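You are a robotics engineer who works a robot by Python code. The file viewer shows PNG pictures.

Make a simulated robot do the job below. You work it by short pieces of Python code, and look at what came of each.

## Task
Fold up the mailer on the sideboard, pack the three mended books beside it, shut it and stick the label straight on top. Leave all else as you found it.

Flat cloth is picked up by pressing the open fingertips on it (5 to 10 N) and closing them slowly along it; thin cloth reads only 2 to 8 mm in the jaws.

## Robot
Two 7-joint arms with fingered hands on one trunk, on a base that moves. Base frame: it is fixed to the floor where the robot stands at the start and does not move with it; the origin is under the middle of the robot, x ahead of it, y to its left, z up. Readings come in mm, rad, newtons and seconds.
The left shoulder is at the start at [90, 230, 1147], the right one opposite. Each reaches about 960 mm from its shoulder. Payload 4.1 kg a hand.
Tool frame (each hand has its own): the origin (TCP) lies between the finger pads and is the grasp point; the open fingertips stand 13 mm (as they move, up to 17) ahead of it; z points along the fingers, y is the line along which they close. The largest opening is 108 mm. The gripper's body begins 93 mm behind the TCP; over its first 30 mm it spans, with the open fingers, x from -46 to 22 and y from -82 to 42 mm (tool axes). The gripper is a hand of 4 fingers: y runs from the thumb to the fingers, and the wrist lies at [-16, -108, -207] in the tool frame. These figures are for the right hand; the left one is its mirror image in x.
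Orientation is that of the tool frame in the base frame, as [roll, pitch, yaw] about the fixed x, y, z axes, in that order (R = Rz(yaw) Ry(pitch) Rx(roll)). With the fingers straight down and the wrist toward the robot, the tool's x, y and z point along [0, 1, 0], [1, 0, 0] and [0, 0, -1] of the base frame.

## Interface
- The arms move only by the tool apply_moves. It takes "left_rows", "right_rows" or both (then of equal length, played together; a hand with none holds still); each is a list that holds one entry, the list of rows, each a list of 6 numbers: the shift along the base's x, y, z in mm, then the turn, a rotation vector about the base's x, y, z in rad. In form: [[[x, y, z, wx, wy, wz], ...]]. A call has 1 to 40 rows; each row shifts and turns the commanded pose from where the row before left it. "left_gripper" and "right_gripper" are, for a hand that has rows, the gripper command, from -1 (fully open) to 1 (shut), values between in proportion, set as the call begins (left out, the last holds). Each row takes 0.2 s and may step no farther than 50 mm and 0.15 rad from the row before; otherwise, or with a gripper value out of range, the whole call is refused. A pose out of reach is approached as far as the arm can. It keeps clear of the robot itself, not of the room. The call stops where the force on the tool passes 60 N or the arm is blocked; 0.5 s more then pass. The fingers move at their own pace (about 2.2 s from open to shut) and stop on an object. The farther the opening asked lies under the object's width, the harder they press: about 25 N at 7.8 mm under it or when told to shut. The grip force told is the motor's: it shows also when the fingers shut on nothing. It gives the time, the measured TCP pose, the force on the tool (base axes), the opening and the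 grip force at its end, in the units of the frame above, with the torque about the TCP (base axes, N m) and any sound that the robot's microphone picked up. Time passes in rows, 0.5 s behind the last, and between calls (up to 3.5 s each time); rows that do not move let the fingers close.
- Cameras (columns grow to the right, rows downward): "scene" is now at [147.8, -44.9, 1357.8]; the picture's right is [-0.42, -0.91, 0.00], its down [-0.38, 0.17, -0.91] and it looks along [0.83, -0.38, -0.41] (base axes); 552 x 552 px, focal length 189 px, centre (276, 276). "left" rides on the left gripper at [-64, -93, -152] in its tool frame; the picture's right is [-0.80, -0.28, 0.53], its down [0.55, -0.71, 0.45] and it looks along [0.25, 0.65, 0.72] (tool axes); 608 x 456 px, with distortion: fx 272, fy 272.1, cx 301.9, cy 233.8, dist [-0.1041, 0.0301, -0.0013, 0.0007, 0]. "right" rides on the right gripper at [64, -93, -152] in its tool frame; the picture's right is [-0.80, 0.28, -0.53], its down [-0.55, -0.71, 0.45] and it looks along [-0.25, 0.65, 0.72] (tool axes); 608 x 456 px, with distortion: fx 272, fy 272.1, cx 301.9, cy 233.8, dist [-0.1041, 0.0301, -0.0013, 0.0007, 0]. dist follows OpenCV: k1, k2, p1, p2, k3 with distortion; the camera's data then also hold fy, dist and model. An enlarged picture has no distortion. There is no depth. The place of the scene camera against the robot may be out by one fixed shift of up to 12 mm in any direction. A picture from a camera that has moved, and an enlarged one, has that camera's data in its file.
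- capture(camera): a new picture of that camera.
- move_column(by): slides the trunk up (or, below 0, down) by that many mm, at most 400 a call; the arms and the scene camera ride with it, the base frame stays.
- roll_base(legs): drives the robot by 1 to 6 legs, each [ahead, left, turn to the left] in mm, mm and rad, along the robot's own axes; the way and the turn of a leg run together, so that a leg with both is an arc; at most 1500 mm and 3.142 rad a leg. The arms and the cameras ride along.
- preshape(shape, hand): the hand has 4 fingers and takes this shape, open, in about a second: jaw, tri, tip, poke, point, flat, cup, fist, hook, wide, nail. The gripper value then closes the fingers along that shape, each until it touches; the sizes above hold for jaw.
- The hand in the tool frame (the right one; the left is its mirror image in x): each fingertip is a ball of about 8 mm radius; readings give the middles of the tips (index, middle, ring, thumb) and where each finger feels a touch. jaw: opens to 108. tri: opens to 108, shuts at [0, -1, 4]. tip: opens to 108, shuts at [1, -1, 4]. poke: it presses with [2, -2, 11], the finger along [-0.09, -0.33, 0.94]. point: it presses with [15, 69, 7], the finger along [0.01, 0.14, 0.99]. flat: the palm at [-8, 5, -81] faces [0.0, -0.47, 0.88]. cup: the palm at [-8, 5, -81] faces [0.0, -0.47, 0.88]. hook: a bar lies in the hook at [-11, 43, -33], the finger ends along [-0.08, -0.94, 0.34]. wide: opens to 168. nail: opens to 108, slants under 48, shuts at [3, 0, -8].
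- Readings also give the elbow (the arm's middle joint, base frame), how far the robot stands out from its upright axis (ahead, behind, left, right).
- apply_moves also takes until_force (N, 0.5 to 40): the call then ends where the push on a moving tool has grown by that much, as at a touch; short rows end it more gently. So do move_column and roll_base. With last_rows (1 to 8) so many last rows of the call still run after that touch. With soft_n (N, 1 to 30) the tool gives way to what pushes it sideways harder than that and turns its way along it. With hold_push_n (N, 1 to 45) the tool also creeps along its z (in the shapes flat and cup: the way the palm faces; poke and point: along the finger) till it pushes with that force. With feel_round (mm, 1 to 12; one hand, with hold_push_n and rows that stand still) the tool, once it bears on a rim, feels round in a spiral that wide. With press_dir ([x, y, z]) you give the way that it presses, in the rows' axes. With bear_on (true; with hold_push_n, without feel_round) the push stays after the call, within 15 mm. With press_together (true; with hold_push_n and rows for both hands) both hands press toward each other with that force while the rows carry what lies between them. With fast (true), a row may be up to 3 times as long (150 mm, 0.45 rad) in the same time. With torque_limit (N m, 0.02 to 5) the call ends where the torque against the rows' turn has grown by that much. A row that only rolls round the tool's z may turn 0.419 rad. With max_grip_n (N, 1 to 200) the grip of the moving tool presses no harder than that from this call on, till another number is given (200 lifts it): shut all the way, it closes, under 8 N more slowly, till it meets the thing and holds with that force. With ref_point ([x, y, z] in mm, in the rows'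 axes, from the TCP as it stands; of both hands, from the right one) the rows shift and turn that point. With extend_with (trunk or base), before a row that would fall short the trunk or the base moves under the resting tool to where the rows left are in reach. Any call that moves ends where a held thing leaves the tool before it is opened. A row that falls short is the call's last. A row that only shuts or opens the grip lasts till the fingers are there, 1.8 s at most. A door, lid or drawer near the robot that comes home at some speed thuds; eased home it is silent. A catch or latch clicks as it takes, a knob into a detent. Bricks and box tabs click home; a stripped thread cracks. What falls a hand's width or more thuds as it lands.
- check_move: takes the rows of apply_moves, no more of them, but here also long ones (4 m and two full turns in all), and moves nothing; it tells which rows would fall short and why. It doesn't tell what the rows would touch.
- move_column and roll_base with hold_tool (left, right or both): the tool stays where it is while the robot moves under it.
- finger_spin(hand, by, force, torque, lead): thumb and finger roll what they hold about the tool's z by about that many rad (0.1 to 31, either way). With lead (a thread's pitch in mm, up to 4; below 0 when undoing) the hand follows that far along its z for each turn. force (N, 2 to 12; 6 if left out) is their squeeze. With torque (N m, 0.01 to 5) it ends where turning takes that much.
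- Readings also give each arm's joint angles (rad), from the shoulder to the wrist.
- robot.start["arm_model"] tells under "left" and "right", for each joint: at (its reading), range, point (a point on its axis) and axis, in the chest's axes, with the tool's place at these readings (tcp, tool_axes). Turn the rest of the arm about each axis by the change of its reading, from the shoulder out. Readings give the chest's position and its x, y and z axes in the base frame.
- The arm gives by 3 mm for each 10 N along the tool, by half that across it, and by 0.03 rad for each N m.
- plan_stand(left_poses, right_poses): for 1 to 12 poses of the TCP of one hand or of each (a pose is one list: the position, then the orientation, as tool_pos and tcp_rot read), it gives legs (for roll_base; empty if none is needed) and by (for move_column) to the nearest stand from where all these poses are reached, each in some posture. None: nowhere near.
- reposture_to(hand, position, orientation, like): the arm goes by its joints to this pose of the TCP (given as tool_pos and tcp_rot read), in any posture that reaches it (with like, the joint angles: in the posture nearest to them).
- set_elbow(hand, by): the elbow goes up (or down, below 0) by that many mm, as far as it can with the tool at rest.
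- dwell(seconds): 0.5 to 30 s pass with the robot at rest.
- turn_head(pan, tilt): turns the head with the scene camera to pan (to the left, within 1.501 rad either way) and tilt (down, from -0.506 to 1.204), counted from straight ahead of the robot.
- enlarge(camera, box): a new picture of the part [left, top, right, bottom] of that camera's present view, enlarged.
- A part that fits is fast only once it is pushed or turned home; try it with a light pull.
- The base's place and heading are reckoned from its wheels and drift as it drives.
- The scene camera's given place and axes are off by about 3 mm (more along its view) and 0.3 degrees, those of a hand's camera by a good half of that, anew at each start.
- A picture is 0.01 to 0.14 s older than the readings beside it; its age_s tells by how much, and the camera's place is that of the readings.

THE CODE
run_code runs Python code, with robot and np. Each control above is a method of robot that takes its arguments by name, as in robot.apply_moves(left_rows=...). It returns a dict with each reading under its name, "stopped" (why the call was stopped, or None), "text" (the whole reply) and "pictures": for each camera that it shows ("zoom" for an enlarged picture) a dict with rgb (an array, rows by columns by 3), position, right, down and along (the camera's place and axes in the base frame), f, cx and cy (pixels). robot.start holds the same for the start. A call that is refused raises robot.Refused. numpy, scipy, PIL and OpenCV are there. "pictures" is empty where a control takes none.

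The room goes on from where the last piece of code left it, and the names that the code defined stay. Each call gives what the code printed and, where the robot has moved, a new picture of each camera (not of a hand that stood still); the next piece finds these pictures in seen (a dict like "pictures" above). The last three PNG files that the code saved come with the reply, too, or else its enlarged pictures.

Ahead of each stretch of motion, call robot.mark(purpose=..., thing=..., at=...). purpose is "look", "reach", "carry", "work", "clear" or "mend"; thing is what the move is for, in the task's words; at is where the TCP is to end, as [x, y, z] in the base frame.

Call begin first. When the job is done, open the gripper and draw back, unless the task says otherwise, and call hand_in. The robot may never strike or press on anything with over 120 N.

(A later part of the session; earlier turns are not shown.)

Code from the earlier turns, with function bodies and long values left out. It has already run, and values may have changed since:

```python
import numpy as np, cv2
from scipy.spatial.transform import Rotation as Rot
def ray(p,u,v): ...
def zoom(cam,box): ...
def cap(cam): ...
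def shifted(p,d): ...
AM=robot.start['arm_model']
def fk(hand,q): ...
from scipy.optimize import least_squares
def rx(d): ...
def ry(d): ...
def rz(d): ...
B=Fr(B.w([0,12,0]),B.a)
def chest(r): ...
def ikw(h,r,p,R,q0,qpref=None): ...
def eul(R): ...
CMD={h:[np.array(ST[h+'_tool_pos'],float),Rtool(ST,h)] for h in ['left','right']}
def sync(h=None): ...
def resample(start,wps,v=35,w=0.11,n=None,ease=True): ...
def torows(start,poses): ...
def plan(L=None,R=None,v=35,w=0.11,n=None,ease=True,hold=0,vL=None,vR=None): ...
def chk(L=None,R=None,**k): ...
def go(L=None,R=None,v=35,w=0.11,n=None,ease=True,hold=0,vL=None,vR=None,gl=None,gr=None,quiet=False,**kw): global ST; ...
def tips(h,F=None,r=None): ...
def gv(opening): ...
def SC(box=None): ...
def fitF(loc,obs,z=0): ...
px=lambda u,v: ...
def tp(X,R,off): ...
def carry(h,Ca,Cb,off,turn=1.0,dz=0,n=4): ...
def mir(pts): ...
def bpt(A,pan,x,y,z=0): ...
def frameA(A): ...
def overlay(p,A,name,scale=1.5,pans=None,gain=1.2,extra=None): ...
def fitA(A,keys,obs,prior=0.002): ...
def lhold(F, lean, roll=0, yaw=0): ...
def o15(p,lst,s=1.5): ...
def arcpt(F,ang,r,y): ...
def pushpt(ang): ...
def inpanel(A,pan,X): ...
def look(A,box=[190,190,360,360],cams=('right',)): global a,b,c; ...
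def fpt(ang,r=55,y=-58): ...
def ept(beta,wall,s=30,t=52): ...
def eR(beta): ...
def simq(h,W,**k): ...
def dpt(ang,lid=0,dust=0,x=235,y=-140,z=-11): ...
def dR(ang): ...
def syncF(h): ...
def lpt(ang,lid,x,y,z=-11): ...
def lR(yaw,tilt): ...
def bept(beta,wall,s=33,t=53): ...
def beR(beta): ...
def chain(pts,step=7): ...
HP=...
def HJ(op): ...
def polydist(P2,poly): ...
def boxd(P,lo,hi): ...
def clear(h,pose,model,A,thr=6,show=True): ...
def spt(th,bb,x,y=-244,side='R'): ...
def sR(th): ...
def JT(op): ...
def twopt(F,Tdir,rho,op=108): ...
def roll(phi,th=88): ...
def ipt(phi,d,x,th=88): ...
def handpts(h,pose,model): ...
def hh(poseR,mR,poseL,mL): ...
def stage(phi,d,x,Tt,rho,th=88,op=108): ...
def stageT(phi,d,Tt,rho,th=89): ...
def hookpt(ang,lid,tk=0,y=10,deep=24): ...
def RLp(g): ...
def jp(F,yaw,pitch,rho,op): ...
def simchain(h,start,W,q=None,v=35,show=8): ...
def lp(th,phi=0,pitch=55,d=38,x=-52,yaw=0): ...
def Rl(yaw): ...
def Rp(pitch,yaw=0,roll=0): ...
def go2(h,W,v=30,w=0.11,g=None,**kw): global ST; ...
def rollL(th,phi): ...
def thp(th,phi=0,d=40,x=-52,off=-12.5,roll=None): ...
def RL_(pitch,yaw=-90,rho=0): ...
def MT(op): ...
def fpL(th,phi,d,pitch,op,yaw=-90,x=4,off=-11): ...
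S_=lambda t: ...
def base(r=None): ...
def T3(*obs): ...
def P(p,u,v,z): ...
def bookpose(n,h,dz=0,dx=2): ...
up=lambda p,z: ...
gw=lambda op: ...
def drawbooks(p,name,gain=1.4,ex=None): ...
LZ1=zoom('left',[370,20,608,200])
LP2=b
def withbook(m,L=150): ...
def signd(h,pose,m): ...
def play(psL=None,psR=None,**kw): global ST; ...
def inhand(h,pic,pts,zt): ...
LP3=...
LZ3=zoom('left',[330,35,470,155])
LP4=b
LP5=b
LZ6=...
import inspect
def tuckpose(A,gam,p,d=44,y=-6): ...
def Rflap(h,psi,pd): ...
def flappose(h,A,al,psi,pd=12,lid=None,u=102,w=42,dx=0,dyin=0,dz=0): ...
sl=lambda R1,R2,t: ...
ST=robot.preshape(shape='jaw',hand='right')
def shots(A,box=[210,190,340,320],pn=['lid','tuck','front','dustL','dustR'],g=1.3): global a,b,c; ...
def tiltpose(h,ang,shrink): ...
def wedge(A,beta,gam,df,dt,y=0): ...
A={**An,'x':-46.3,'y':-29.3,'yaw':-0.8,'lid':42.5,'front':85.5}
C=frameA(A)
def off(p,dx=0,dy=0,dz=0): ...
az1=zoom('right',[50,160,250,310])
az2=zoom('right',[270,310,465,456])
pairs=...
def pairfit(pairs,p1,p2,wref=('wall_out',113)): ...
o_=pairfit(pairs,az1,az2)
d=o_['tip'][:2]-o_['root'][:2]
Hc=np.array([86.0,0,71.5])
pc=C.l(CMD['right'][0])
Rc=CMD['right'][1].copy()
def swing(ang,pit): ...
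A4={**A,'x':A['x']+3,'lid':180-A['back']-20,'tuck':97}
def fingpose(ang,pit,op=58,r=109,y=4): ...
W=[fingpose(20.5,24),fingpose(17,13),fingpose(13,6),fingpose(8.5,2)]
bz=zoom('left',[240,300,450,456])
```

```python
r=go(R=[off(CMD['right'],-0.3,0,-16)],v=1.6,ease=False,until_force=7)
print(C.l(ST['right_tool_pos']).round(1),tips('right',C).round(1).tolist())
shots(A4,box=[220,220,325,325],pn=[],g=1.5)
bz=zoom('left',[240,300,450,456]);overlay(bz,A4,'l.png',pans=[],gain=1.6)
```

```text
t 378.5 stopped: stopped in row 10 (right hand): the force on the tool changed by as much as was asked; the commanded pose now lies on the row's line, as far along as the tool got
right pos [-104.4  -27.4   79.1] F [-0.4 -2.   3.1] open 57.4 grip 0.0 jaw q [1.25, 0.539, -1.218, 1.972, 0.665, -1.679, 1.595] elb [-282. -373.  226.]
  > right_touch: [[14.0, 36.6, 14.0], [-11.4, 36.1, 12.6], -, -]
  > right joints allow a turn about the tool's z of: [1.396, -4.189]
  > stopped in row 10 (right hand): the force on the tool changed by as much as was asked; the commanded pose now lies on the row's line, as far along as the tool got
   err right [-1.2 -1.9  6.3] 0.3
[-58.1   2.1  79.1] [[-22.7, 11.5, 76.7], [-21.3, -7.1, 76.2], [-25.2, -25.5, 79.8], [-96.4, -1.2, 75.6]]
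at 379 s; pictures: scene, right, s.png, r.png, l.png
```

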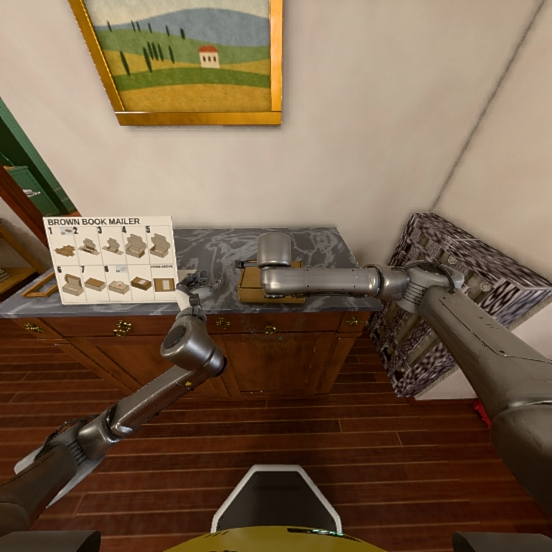

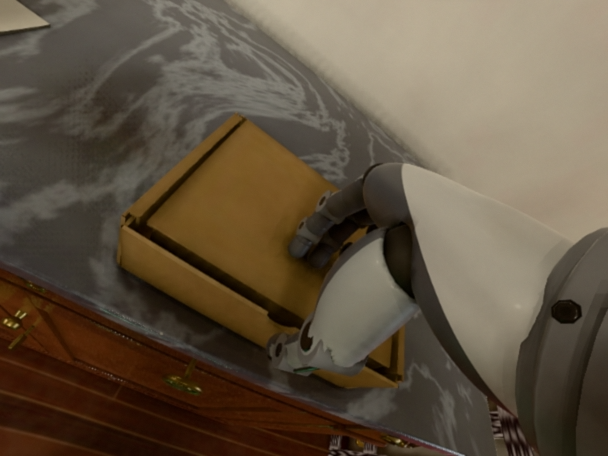

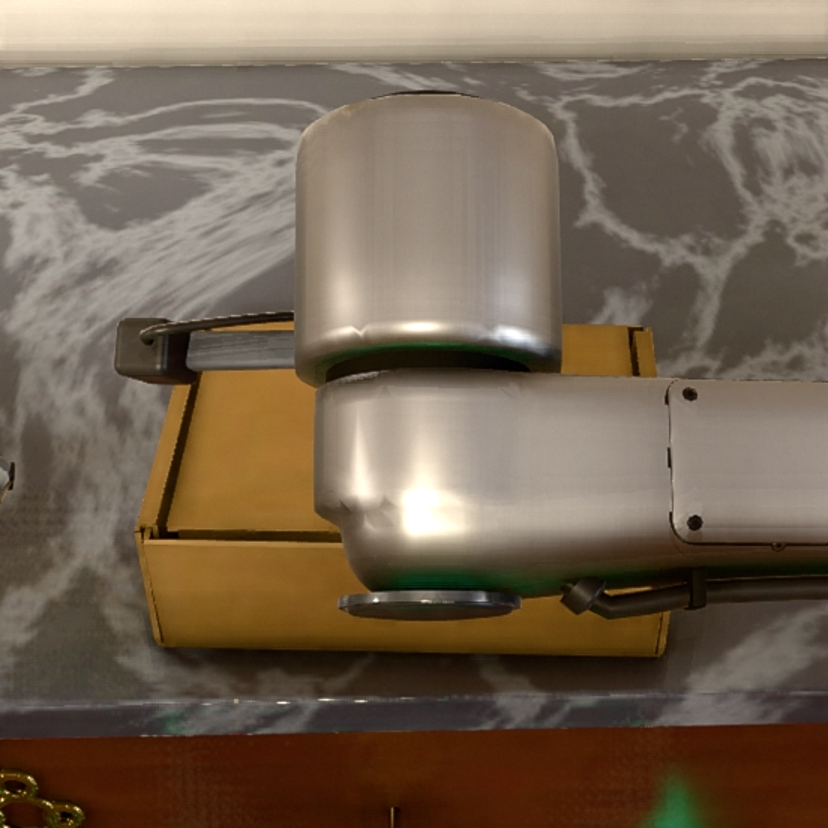

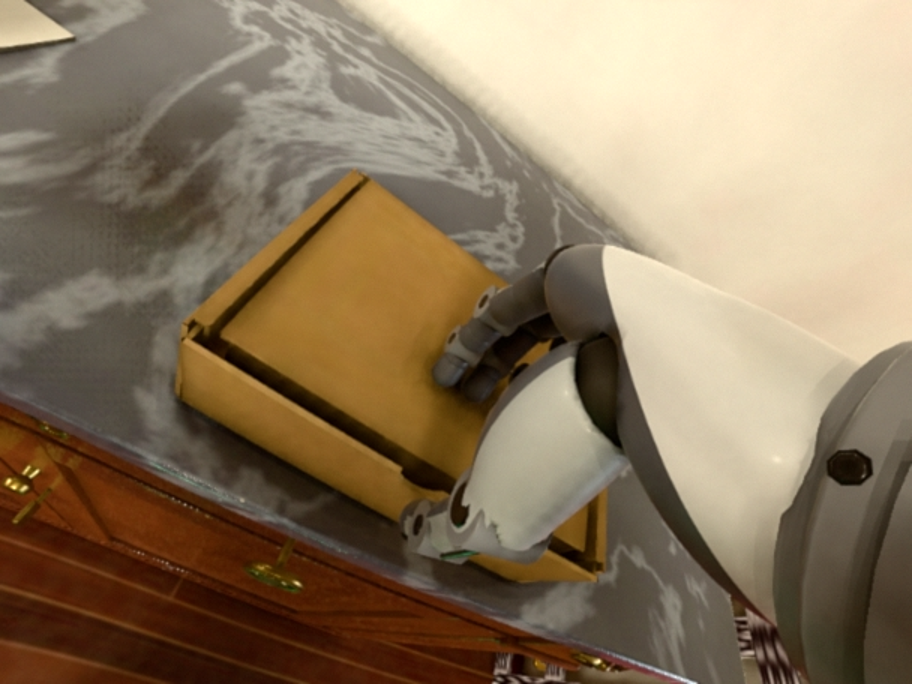

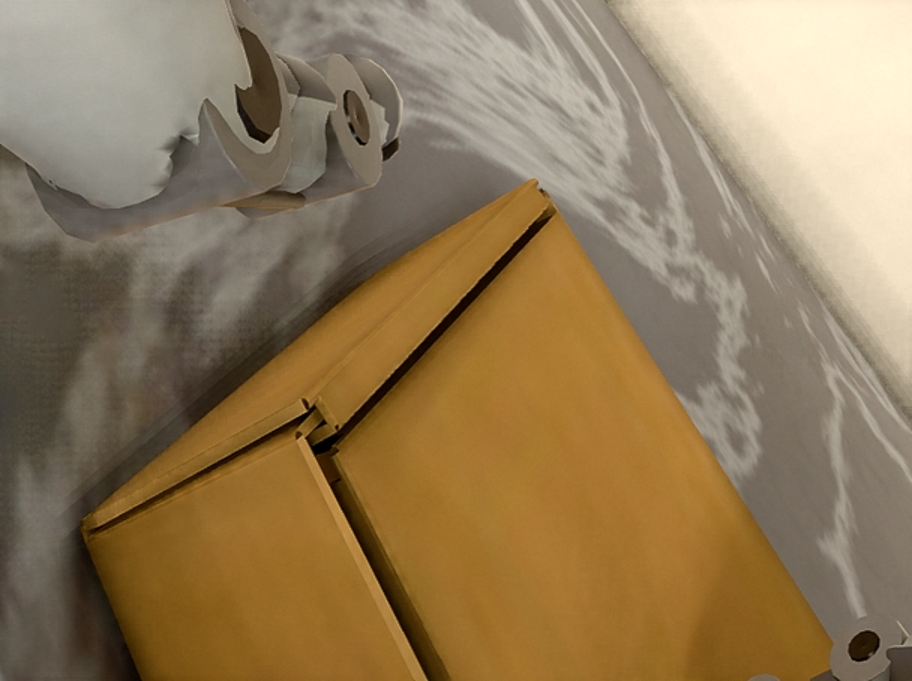

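```python
for n in ['LZ1','LP1','LP2','LZ3','LP3','LP4','LP5','LZ6']:
    p=globals().get(n)
    if p is not None: print(n,B.l(p['position']).round(),(B.R.T@p['along']).round(2),p['f'],p['rgb'].shape)
overlay(LZ3,A,'s.png',pans=[],gain=1.3);overlay(LP3,A,'l.png',pans=[],gain=1.3);overlay(LZ6,A,'r.png',pans=[],gain=1.3)
```

```text
LZ1 [ 13. 778. 225.] [ 0.6  0.3 -0.7] 621.0 (454, 608, 3)
LP1 [ 13. 778. 225.] [ 0.6  0.3 -0.7] 272.0 (456, 608, 3)
LP2 [ 14. 779. 179.] [ 0.6  0.3 -0.7] 272.0 (456, 608, 3)
LZ3 [-178.  812.  305.] [ 0.6  0.3 -0.7] 917.7 (454, 608, 3)
LP3 [-178.  812.  305.] [ 0.6  0.3 -0.7] 272.0 (456, 608, 3)
LP4 [155. 786. 221.] [ 0.6  0.3 -0.7] 272.0 (456, 608, 3)
LP5 [155. 787. 175.] [ 0.6  0.3 -0.7] 272.0 (456, 608, 3)
LZ6 [-167.  815.  300.] [ 0.7  0.2 -0.7] 785.5 (454, 608, 3)
at 379 s; pictures: s.png, l.png, r.png
```

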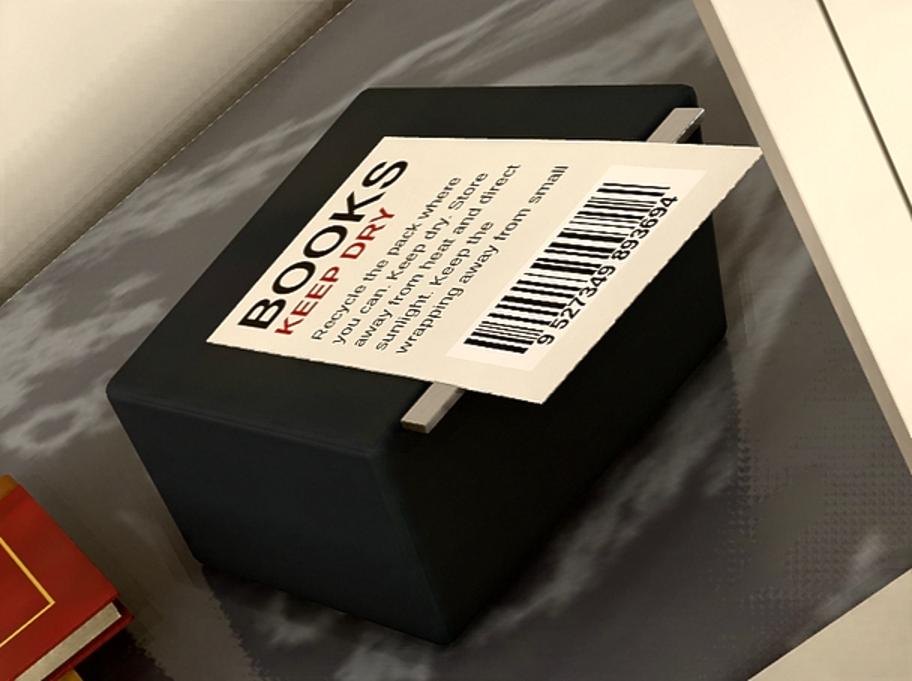

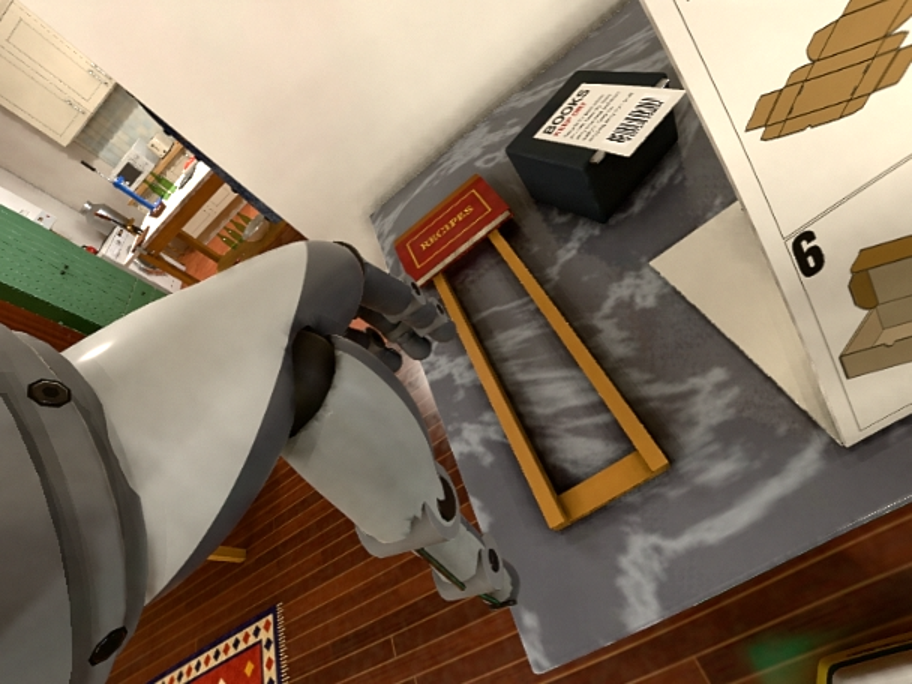

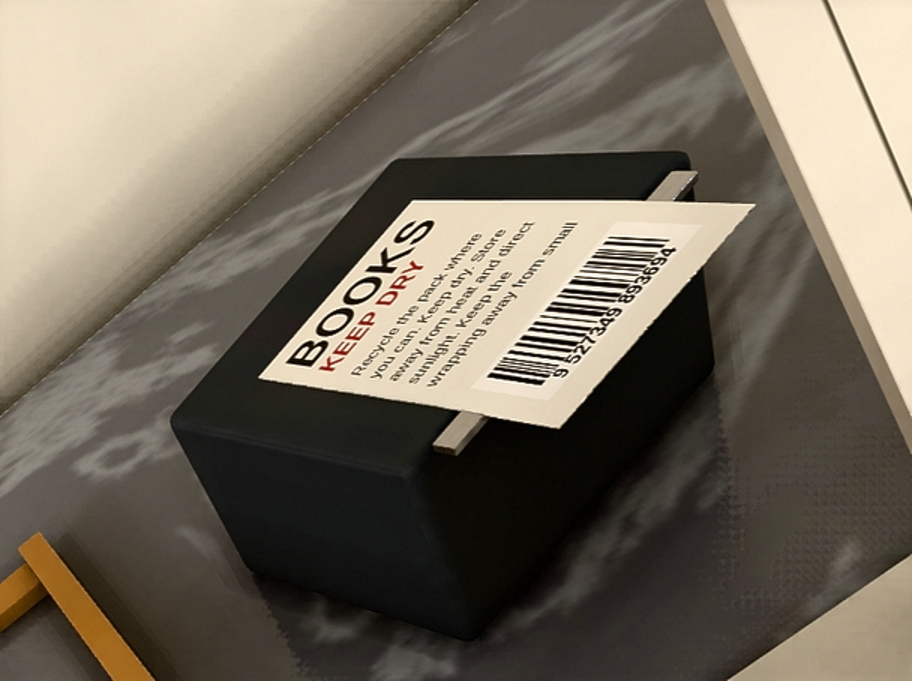

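```python
overlay(LZ1,A,'s.png',pans=[],gain=1.3);overlay(LP4,A,'l.png',pans=[],gain=1.3);overlay(LP2,A,'r.png',pans=[],gain=1.3)
```

```text
at 379 s; pictures: s.png, l.png, r.png
```

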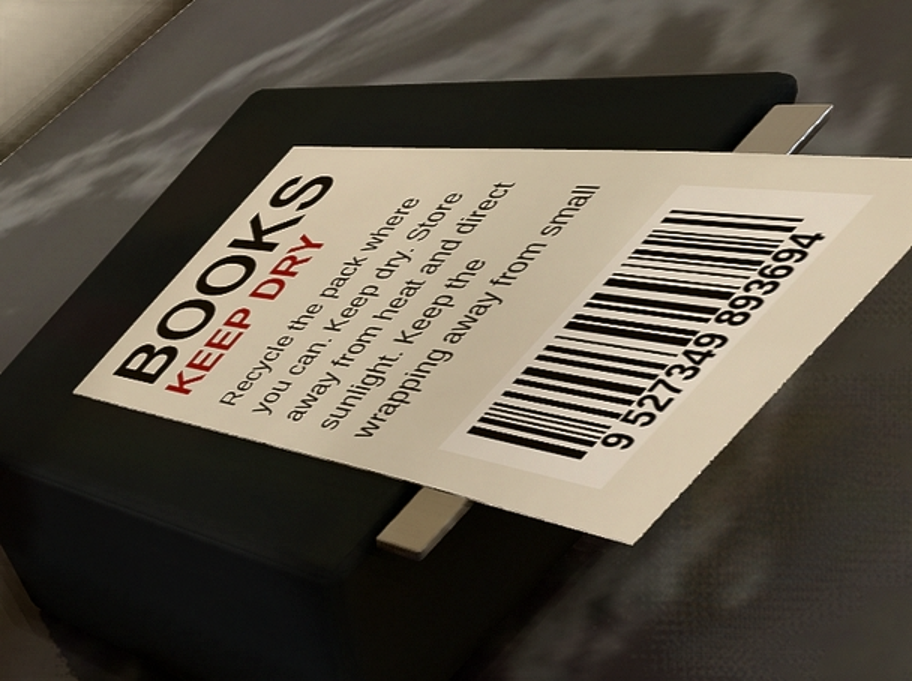

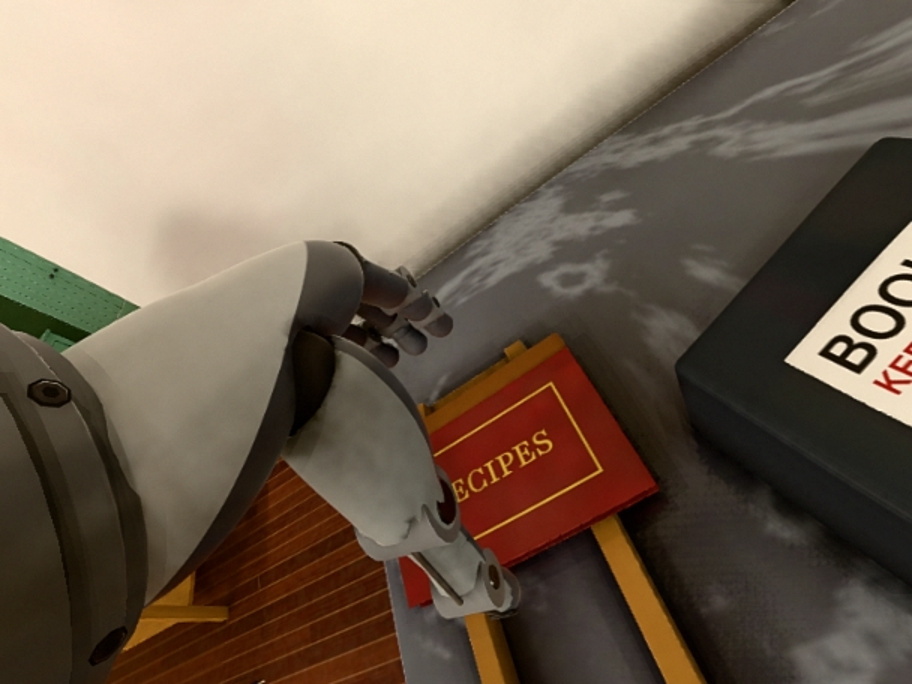

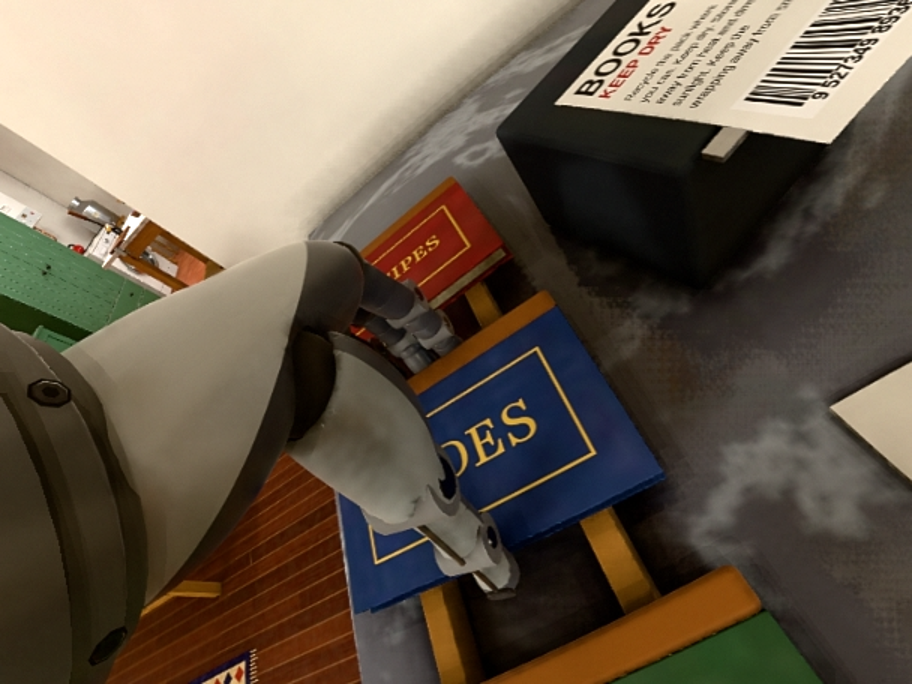

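```python
X,e=T3((LZ3,206,343),(LP4,785,361),(LP5,812,273));print('BL trip2',B.l(X).round(1),e)
X,e=T3((LZ1,73,393),(LP2,555,104));print('BL trip1',B.l(X).round(1),e)
X,e=T3((LZ1,633,545),(LP2,828,143));print('FL trip1',B.l(X).round(1),e)
X,e=T3((LZ1,416,552),(LP2,718,156));print('bar trip1',B.l(X).round(1),e)
d1=B.R@np.array([0,5.5,0])
LZ1s=shifted(LZ1,d1);LP2s=shifted(LP2,d1)
for nm,ob in (('BL',[(LZ3,206,343),(LZ1s,73,393),(LP2s,555,104),(LP4,785,361),(LP5,812,273),(LZ6,259,378)]),('FL',[(LZ3,542,404),(LZ1s,633,545),(LP2s,828,143),(LZ6,559,429)]),('BR',[(LZ3,385,137),(LZ1s,293,147),(LZ6,412,200)]),('barL',[(LZ3,424,427),(LZ1s,416,552),(LP2s,718,156)]),('barR',[(LZ3,704,109),(LZ1s,832,105)])):
    X,e=T3(*ob);print(nm,B.l(X).round(1),e)
for z in (75,80,85):
    print(z,[P(LZ3,u,v,z)[:2].round(1).tolist() for u,v in ((206,343),(385,137),(763,149),(542,404))])
print('foot',[P(LZ3,u,v,-3)[:2].round().tolist() for u,v in ((197,562),(447,647),(727,337))])
print('signbase',[P(LP3,u,v,-2)[:2].round().tolist() for u,v in ((649,263),(838,438))],P(LP2s,830,406,-2).round())
print('rack',[P(LP3,u,v,10)[:2].round().tolist() for u,v in ((668,462),(556,527),(497,230))])
```

```text
BL trip2 [205.6 733.3  71. ] [0.1, 0.9, 0.9]
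BL trip1 [200.8 727.7  73.3] [0.2, 0.2]
FL trip1 [ 96.3 689.5  70.9] [0.4, 0.4]
bar trip1 [114.  710.2  73.4] [0.7, 0.7]
BL [205.8 732.4  70.6] [0.8, 1.3, 0.4, 1.6, 0.3, 1.4]
FL [ 95.9 695.4  72.1] [0.3, 0.4, 0.7, 1.1]
BR [222.3 664.3  76.6] [0.3, 0.7, 1.0]
barL [115.5 714.7  71.4] [0.2, 0.7, 0.8]
barR [146.8 621.7  72.5] [0.2, 0.2]
75 [[198.8, 734.7], [224.6, 663.4], [118.1, 626.8], [92.1, 697.0]]
80 [[190.6, 736.3], [215.8, 666.6], [111.6, 630.9], [86.2, 699.5]]
85 [[182.4, 738.0], [207.0, 669.9], [105.2, 634.9], [80.3, 702.0]]
foot [[223.0, 762.0], [123.0, 726.0], [160.0, 616.0]]
signbase [[51.0, 722.0], [-135.0, 714.0]] [ 51. 722.  -2.]
rack [[-103.0, 804.0], [-107.0, 892.0], [198.0, 815.0]]
at 379 s; pictures: none, as the robot has not moved
```

```python
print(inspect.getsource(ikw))
import re
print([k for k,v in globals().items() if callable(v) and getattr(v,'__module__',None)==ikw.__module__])
print(HP.keys())
print([P(LP3,u,v,-2)[:2].round().tolist() for u,v in ((745,205),)],[P(LZ3,u,v,-2)[:2].round().tolist() for u,v in ((912,570),)],[P(LZ6,u,v,-2)[:2].round().tolist() for u,v in ((912,552),(728,680))])
c=SC([150,200,400,450]);overlay(c,A,'s.png',pans=[],gain=1.3)
```

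```text
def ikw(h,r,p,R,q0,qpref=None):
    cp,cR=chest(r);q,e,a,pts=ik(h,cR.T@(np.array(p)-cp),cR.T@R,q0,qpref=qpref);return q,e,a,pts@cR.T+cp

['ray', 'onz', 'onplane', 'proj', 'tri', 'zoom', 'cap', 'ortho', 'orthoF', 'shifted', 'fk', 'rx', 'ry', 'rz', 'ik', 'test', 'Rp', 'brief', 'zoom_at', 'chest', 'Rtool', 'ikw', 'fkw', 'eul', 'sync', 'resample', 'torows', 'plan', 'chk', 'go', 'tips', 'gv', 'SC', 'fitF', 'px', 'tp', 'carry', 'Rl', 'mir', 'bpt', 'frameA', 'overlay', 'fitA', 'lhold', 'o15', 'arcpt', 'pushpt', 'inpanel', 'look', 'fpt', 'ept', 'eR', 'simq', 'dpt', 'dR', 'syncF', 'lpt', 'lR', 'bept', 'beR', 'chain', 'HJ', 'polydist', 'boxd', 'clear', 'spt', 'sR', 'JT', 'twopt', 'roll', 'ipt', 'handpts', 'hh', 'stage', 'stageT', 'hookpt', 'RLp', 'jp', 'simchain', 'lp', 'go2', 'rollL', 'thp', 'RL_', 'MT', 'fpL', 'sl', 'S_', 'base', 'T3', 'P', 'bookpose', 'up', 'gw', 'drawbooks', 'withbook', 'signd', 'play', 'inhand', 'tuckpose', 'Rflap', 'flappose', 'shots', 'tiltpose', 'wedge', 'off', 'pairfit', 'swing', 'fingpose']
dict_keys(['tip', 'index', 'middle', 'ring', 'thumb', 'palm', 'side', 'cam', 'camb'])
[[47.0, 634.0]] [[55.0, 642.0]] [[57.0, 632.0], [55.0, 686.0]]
at 379 s; pictures: s.png
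```

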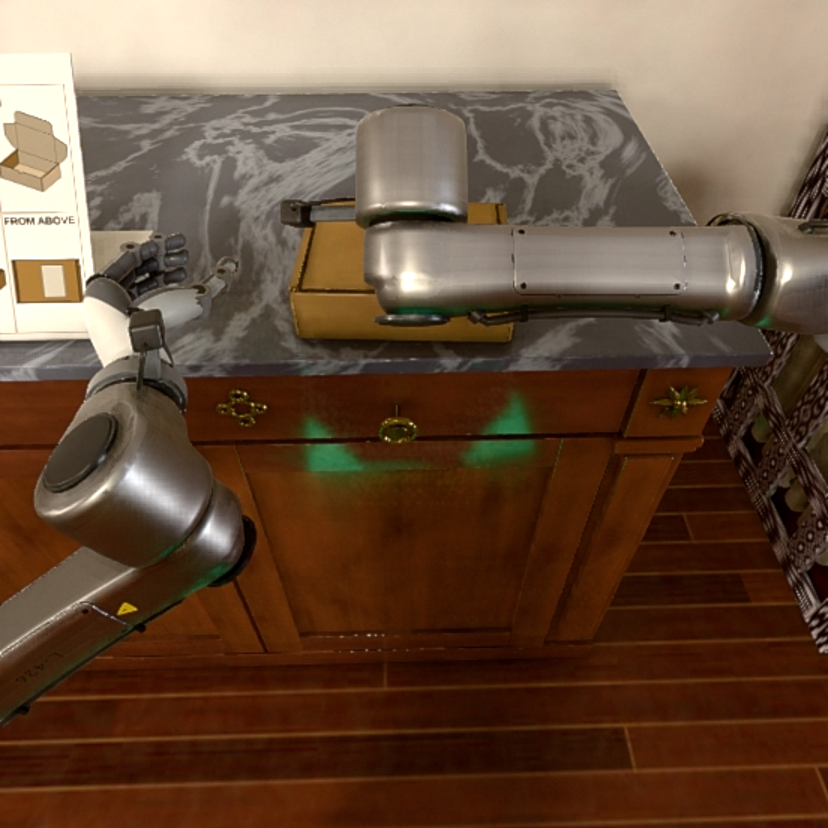

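```python
am=robot.start['arm_model']['left'];print(np.array(am['point']).round(),np.array(am['axis']).round(2))
```

```text
[[ 67. 167.   0.]
 [ 87. 232.  29.]
 [175. 280.  85.]
 [388. 365. 226.]
 [416. 266. 267.]
 [371.  37. 277.]
 [404.  37. 233.]] [[ 0.  -1.  -0.3]
 [-0.4 -0.3  0.9]
 [-0.8 -0.4 -0.5]
 [ 0.6 -0.2 -0.8]
 [-0.   1.  -0.2]
 [ 0.8  0.1  0.6]
 [-0.6  0.   0.8]]
at 379 s; pictures: none, as the robot has not moved
```

```python
def fka(h,r,q):
    cp,cR=chest(r);p,R,pts,ax=fk(h,q);return cR@p+cp,cR@R,pts@cR.T+cp,ax@cR.T
ex=[]
for h in ('left','right'):
    p,R,pts,ax=fka(h,ST,np.array(ST[h+'_joint angles']))
    print(h,'ax6',(ax[5]@B.R).round(2),'ax7 in tool',(R.T@ax[6]).round(2),'wrist tool',(R.T@(pts[5]-p)).round(),'ax5',(ax[4]@B.R).round(2))
    ex+=[pts[5]+t*ax[5] for t in range(-120,121,20)]+[pts[5]-t*ax[4]*np.sign((pts[5]-pts[3])@ax[4]) for t in (100,200)]
overlay(c,A,'s.png',pans=[],gain=1.3,extra=ex)
```

```text
left ax6 [-0.  -0.5 -0.9] ax7 in tool [-0.  -0.6 -0.8] wrist tool [  16. -108. -207.] ax5 [-0.4  0.8 -0.4]
right ax6 [0.8 0.  0.6] ax7 in tool [-0.   0.6  0.8] wrist tool [ -16. -108. -207.] ax5 [-0.1  1.   0.1]
at 379 s; pictures: s.png
```

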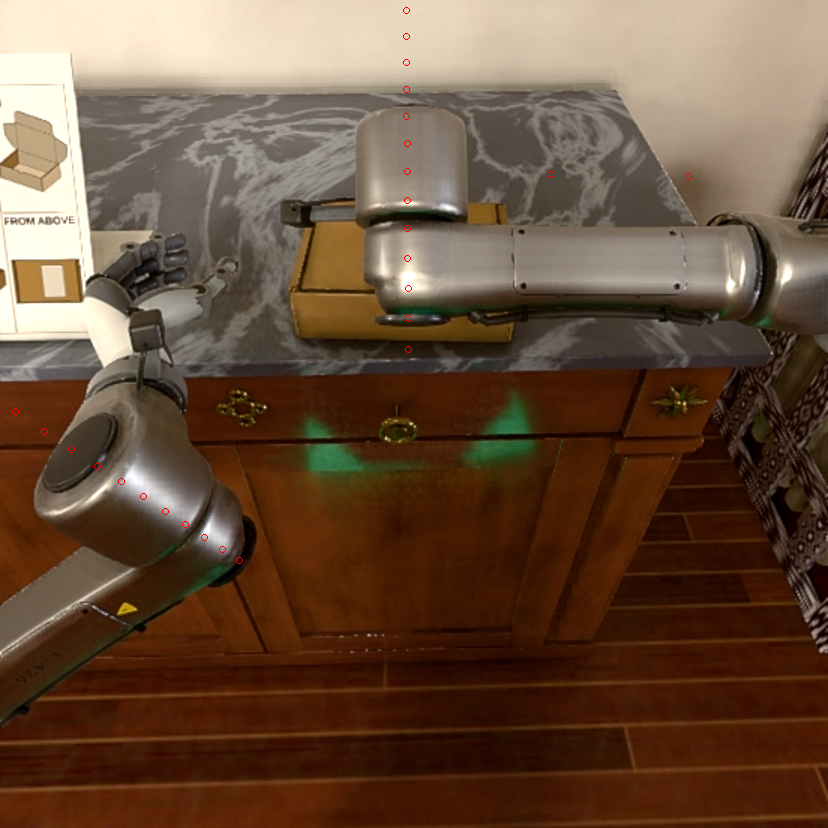

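```python
robot.mark(purpose='clear',thing='lid of the mailer',at=C.w([-58,2,112]).tolist())
r=go(R=[off(CMD['right'],0,0,8),off(CMD['right'],-3,-2,34)],v=[5,13],ease=False)
shots(A4,box=[220,220,325,325],pn=[],g=1.5)
bz=zoom('left',[240,300,450,456]);overlay(bz,A4,'l.png',pans=[],gain=1.6)
```

```text
t 379.8 stopped: None
right pos [-107.9  -28.6  114.6] F [ 0.3 -0.5 -0.3] open 57.4 grip 0.0 jaw q [1.288, 0.55, -1.166, 2.0, 0.726, -1.731, 1.585] elb [-278. -376.  245.]
  > right joints allow a turn about the tool's z of: [1.571, -4.189]
   err right [-0.4  0.8  1.5] 0.1
at 380 s; pictures: scene, right, s.png, r.png, l.png
```

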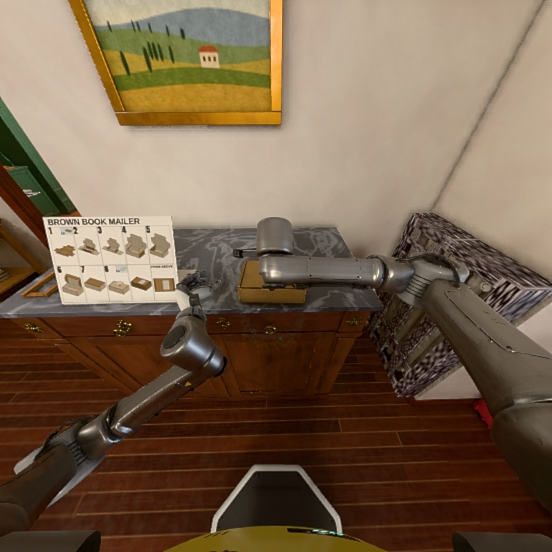

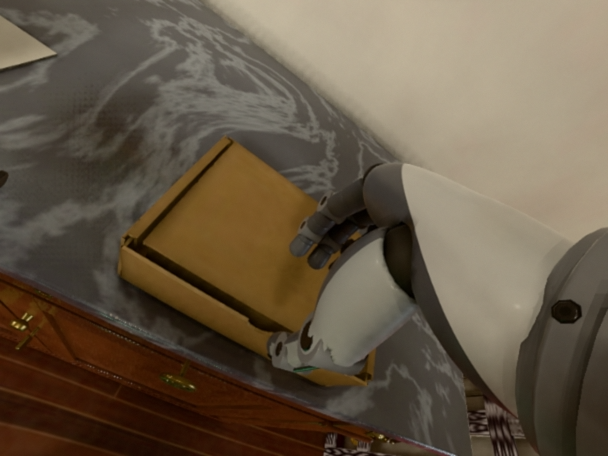

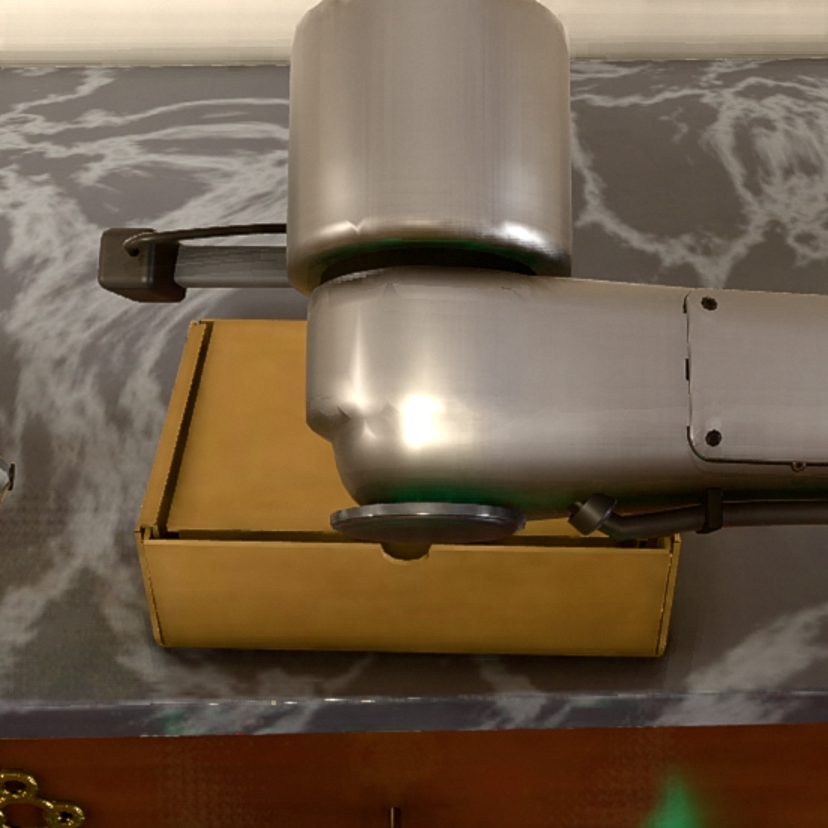

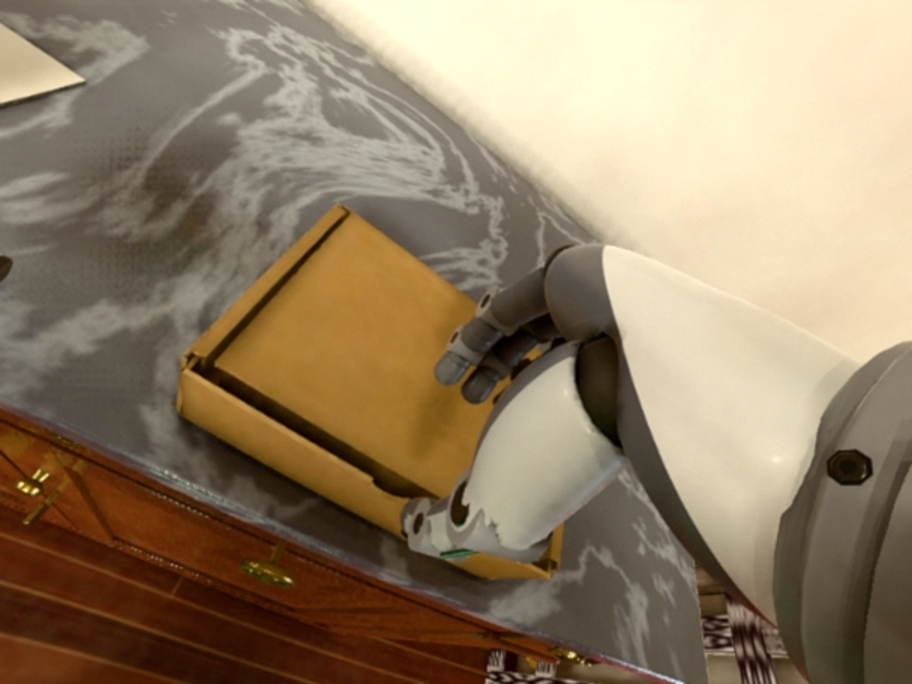

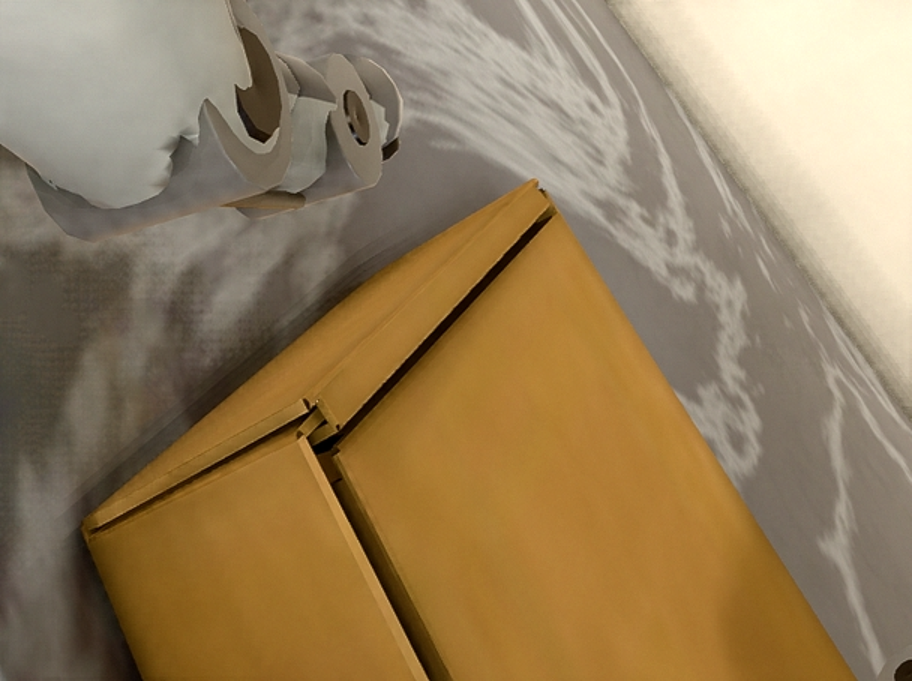

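```python
Mpu=np.array([[0,-1,0],[0,0,-1],[1,0,0]],float).T
def Rpu(th,tilt=0,roll=0,F=None): return (F or B).R@rz(-th)@ry(tilt)@rx(roll)@Mpu
print(base(),B.l(CMD['left'][0]).round())
TL=(B.w([-175,150,190]),Rpu(62,8))
R1=CMD['left'][1]
print(np.degrees(np.linalg.norm(Rot.from_matrix(TL[1]@R1.T).as_rotvec())))
WL=[(B.w([-165,165,165]),sl(R1,TL[1],0.4)),TL]
q=simchain('left',CMD['left'],WL,show=8)
TR=(B.w([-185,-235,175]),Rp(5,10))
WR=[(B.w([-130,-70,150]),Rp(3,3)),TR]
chk(L=WL,R=WR,w=0.13)
for dxb,dyb in ((0,690),(30,690),(30,780)):
    D=B.R@np.array([dxb,dyb,0.]);print('base shift',dxb,dyb)
    Wg=[(B.w([-20,800,150])-D,Rpu(62,4)),(B.w([75,750,80])-D,Rpu(62,0)),(B.w([107,690,72])-D,Rpu(62,0))]
    simchain('left',TL,Wg,q,show=3)
print('place');simchain('left',TL,[(C.w([-46,6,103]),Rpu(81,30,0,C))],q,show=3);
```

```text
(array([-739.3,  -51.8]), np.float64(0.95)) [-149.  156.  138.]
90.75473991806483
[0.29, 0.58, -0.72, 2.32, -0.62, -1.48, 2.58] 0.0 elb [-495.  398.  -11.] wr [-338.  164.  169.]
[0.32, 0.56, -0.62, 2.43, -0.36, -1.6, 2.56] 0.0 elb [-482.  393.   -8.] wr [-338.  183.  211.]
[0.33, 0.41, -0.41, 2.49, -0.12, -1.74, 2.42] 0.1 elb [-470.  344.  -27.] wr [-333.  207.  249.]
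[0.43, 0.03, -0.07, 2.49, -0.03, -1.97, 2.07] 0.0 elb [-436.  210.  -37.] wr [-322.  233.  281.]
[0.46, 0.35, -0.1, 2.49, 0.46, -1.99, 2.55] 9.9 elb [-423.  329.   -8.] wr [-295.  260.  301.]
[0.48, 0.47, -0.02, 2.49, 0.81, -1.99, 2.79] 2.0 elb [-417.  372.   16.] wr [-283.  283.  319.]
[0.5, 0.49, 0.08, 2.44, 1.07, -1.99, 2.92] 0.0 elb [-411.  380.   25.] wr [-265.  307.  327.]
[0.52, 0.47, 0.19, 2.36, 1.28, -1.99, 2.98] 2.0 elb [-407.  376.   25.] wr [-242.  334.  324.]
[0.52, 0.46, 0.21, 2.34, 1.33, -1.99, 2.98] 3.4 elb [-407.  373.   24.] wr [-235.  341.  320.]
14 rows; left hand would fall short: row 8, 9 (row 8: joint 4, 6 at its end (1 is at the shoulder); short by 6.0 mm and 0.122 rad; another posture of the arm reaches the last pose; with extend_with the robot looks for a place from which the rows are in reach)
left fingertips at the last pose, as now bent (base frame): [[506.0, -135.0, 1179.0], [493.0, -148.0, 1179.0], [479.0, -158.0, 1179.0], [504.0, -147.0, 1234.0]]
right fingertips at the last pose, as now bent (base frame): [[641.0, -485.0, 1189.0], [648.0, -500.0, 1189.0], [657.0, -516.0, 1193.0], [581.0, -529.0, 1185.0]]
base shift 0 690
[0.54, 0.45, 0.19, 2.3, 1.29, -1.99, 2.98] 0.9 elb [-398.  365.   26.] wr [-221.  335.  319.]
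[0.67, 0.38, 0.04, 1.89, 1.1, -1.76, 2.74] 0.0 elb [-354.  330.   47.] wr [-101.  310.  278.]
[0.78, 0.28, -0.04, 1.44, 1.01, -1.47, 2.49] 0.0 elb [-320.  283.   66.] wr [ -4. 270. 197.]
[0.9, 0.2, -0.1, 1.19, 0.97, -1.33, 2.44] 0.0 elb [-291.  238.   94.] wr [ 39. 206. 180.]
base shift 30 690
[0.54, 0.44, 0.19, 2.3, 1.29, -1.99, 2.98] 0.8 elb [-399.  364.   25.] wr [-222.  334.  318.]
[0.62, 0.38, 0.06, 2.01, 1.11, -1.81, 2.8] 0.0 elb [-371.  334.   33.] wr [-134.  311.  281.]
[0.68, 0.31, -0.02, 1.7, 1.02, -1.59, 2.61] 0.0 elb [-350.  300.   39.] wr [-59. 281. 220.]
[0.79, 0.21, -0.09, 1.41, 0.95, -1.4, 2.51] 0.0 elb [-318.  253.   61.] wr [  1. 220. 182.]
[0.82, 0.19, -0.11, 1.36, 0.94, -1.38, 2.51] 0.0 elb [-312.  244.   66.] wr [  9. 206. 180.]
base shift 30 780
[0.54, 0.43, 0.18, 2.32, 1.28, -1.99, 2.98] 2.1 elb [-399.  359.   22.] wr [-224.  328.  317.]
[0.65, 0.29, -0.07, 2.04, 0.99, -1.77, 2.89] 0.0 elb [-359.  294.   29.] wr [-133.  236.  281.]
[0.74, 0.18, -0.16, 1.59, 0.89, -1.44, 2.66] 0.0 elb [-333.  245.   43.] wr [-36. 181. 200.]
[0.87, 0.09, -0.22, 1.31, 0.85, -1.28, 2.6] 0.0 elb [-305.  199.   74.] wr [ 10. 116. 180.]
place
[0.54, 0.46, 0.16, 2.32, 1.31, -1.99, 2.98] 2.6 elb [-400.  371.   28.] wr [-224.  327.  320.]
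[0.63, 0.46, -0.04, 2.22, 1.23, -1.99, 2.97] 0.0 elb [-369.  357.   46.] wr [-181.  267.  319.]
[0.73, 0.42, -0.2, 2.07, 1.16, -1.99, 2.9] 0.0 elb [-339.  331.   64.] wr [-136.  207.  312.]
[0.84, 0.36, -0.35, 1.89, 1.11, -1.97, 2.82] 0.0 elb [-309.  299.   86.] wr [-92. 144. 303.]
[0.86, 0.35, -0.38, 1.84, 1.1, -1.97, 2.8] 0.0 elb [-301.  290.   93.] wr [-82. 127. 300.]
at 380 s; pictures: scene
```

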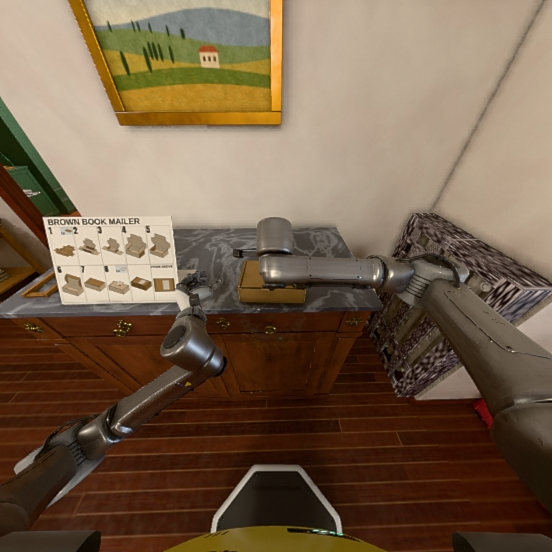

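```python
def scan(h,pose,D=np.zeros(3),dz=0,q3s=(-0.2,-0.6,-0.9,-1.2,-1.5,-1.8)):
    cp,cR=chest(ST);cp=cp+D+[0,0,dz];rg=np.array(AM[h]['range'])
    p=cR.T@(pose[0]-cp);R=cR.T@pose[1]
    for q3 in q3s:
        def f(q):
            pp,RR,_,_=fk(h,q);return np.r_[(pp-p)/100,Rot.from_matrix(RR@R.T).as_rotvec()*2,q[2]-q3]
        best=None
        for q0 in ([0.9,0.8,q3,1.9,1.5,-1.4,2.2],[1.3,1.2,q3,1.9,2.3,-1.0,1.6]):
            s=least_squares(f,q0)
            if best is None or s.cost<best.cost-1e-9: best=s
        q=best.x;_,_,pts,ax=fk(h,q);pts=pts@cR.T+cp;ax=ax@cR.T
        print('  ',q.round(2).tolist(),'c%.3f'%best.cost,'elb',B.l(pts[3]).round(),'wr',B.l(pts[5]).round(),'link',B.l(pts[5]+68*ax[5]).round())
print('travel');scan('left',(B.w([-175,150,170]),Rpu(62,8)))
print('grasp');scan('left',(B.w([107,690,72]),Rpu(62,0)),B.R@np.array([30,690,0.]))
print('place');scan('left',(C.w([-46,6,103]),Rpu(81,30,0,C)))
```

```text
travel
   [0.46, 1.09, -0.2, 2.35, 1.5, -1.26, 3.09] c0.000 elb [-514.  514.  160.] wr [-278.  310.  306.] link [-337.  276.  308.]
   [0.68, 1.42, -0.6, 2.36, 1.59, -0.86, 3.1] c0.000 elb [-525.  549.  284.] wr [-278.  310.  306.] link [-338.  277.  308.]
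   [0.91, 1.53, -0.9, 2.37, 1.62, -0.7, 3.1] c0.000 elb [-525.  548.  336.] wr [-278.  310.  306.] link [-337.  276.  308.]
   [1.15, 1.58, -1.2, 2.38, 1.64, -0.59, 3.09] c0.000 elb [-523.  543.  373.] wr [-278.  310.  306.] link [-337.  276.  309.]
   [1.4, 1.6, -1.5, 2.38, 1.66, -0.49, 3.08] c0.000 elb [-519.  536.  403.] wr [-278.  310.  306.] link [-337.  275.  309.]
   [1.65, 1.59, -1.8, 2.38, 1.69, -0.4, 3.06] c0.000 elb [-515.  526.  432.] wr [-278.  310.  306.] link [-336.  275.  310.]
grasp
   [0.82, 0.26, -0.2, 1.37, 1.01, -1.31, 2.55] c0.000 elb [-324.  930.   72.] wr [ -4. 865. 180.] link [-44. 819. 211.]
   [0.9, 0.53, -0.6, 1.41, 1.3, -1.01, 2.7] c0.000 elb [-312. 1008.  124.] wr [ -4. 865. 180.] link [-51. 821. 204.]
   [1.03, 0.67, -0.9, 1.42, 1.5, -0.79, 2.75] c0.000 elb [-300. 1042.  179.] wr [ -4. 865. 180.] link [-53. 822. 201.]
   [1.19, 0.76, -1.2, 1.42, 1.71, -0.58, 2.74] c0.000 elb [-287. 1053.  239.] wr [ -4. 865. 180.] link [-52. 822. 202.]
   [1.38, 0.79, -1.5, 1.4, 2.03, -0.41, 2.61] c0.000 elb [-273. 1043.  298.] wr [ -4. 865. 180.] link [-46. 819. 208.]
   [1.39, 0.77, -1.8, 1.16, 6.11, 0.42, -1.45] c0.000 elb [-272. 1038.  291.] wr [ -4. 865. 180.] link [-16. 905. 126.]
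place
   [0.83, 0.14, -0.2, 1.81, 0.88, -2.16, 2.65] c0.000 elb [-355.  195.   65.] wr [-126.   98.  300.] link [-181.   60.  313.]
   [0.96, 0.56, -0.6, 1.86, 1.29, -1.73, 2.9] c0.000 elb [-332.  325.  146.] wr [-126.   98.  300.] link [-189.   73.  307.]
   [1.13, 0.76, -0.9, 1.88, 1.47, -1.43, 2.95] c0.000 elb [-323.  370.  228.] wr [-126.   98.  300.] link [-190.   77.  305.]
   [1.34, 0.87, -1.2, 1.88, 1.61, -1.18, 2.96] c0.000 elb [-319.  383.  305.] wr [-126.   98.  300.] link [-191.   77.  305.]
   [1.56, 0.91, -1.5, 1.88, 1.75, -0.96, 2.93] c0.000 elb [-318.  373.  375.] wr [-126.   98.  300.] link [-190.   75.  306.]
   [1.78, 0.88, -1.8, 1.87, 1.93, -0.74, 2.85] c0.000 elb [-320.  344.  441.] wr [-126.   98.  300.] link [-188.   71.  308.]
at 380 s; pictures: none, as the robot has not moved
```

```python
TR=(B.w([-185,-225,170]),Rp(8,10))
robot.mark(purpose='clear',thing='shut mailer',at=TR[0].tolist())
r=go(R=[(B.w([-135,-75,145]),Rp(4,3)),TR],v=38)
Dv=B.R@np.array([0,692,0.])
print('sign clearance on the way',min(signd('left',(CMD['left'][0]+t*Dv,CMD['left'][1]),HJ(40)) for t in np.linspace(0,1,30)),min(signd('right',(TR[0]+t*Dv,TR[1]),HJ(58)) for t in np.linspace(0,1,30)))
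cBox=SC([225,235,325,335]);overlay(cBox,A4,'s.png',pans=[],gain=1.5)
aBox=cap('right');overlay(aBox,A4,'r.png',pans=[],gain=1.4)
```

```text
t 382.4 stopped: None
right pos [-186.  -226.7  171.1] F [ 1.  -0.4  0.1] open 57.7 grip 0.1 jaw q [0.89, 1.018, -0.688, 2.517, 0.784, -1.698, 1.243] elb [-396. -567.  216.]
  > right joints allow a turn about the tool's z of: [1.396, -4.363]
   err right [-1.  -1.7  1.1] 0.3
sign clearance on the way 46 87
at 382 s; pictures: scene, right, s.png, r.png
```

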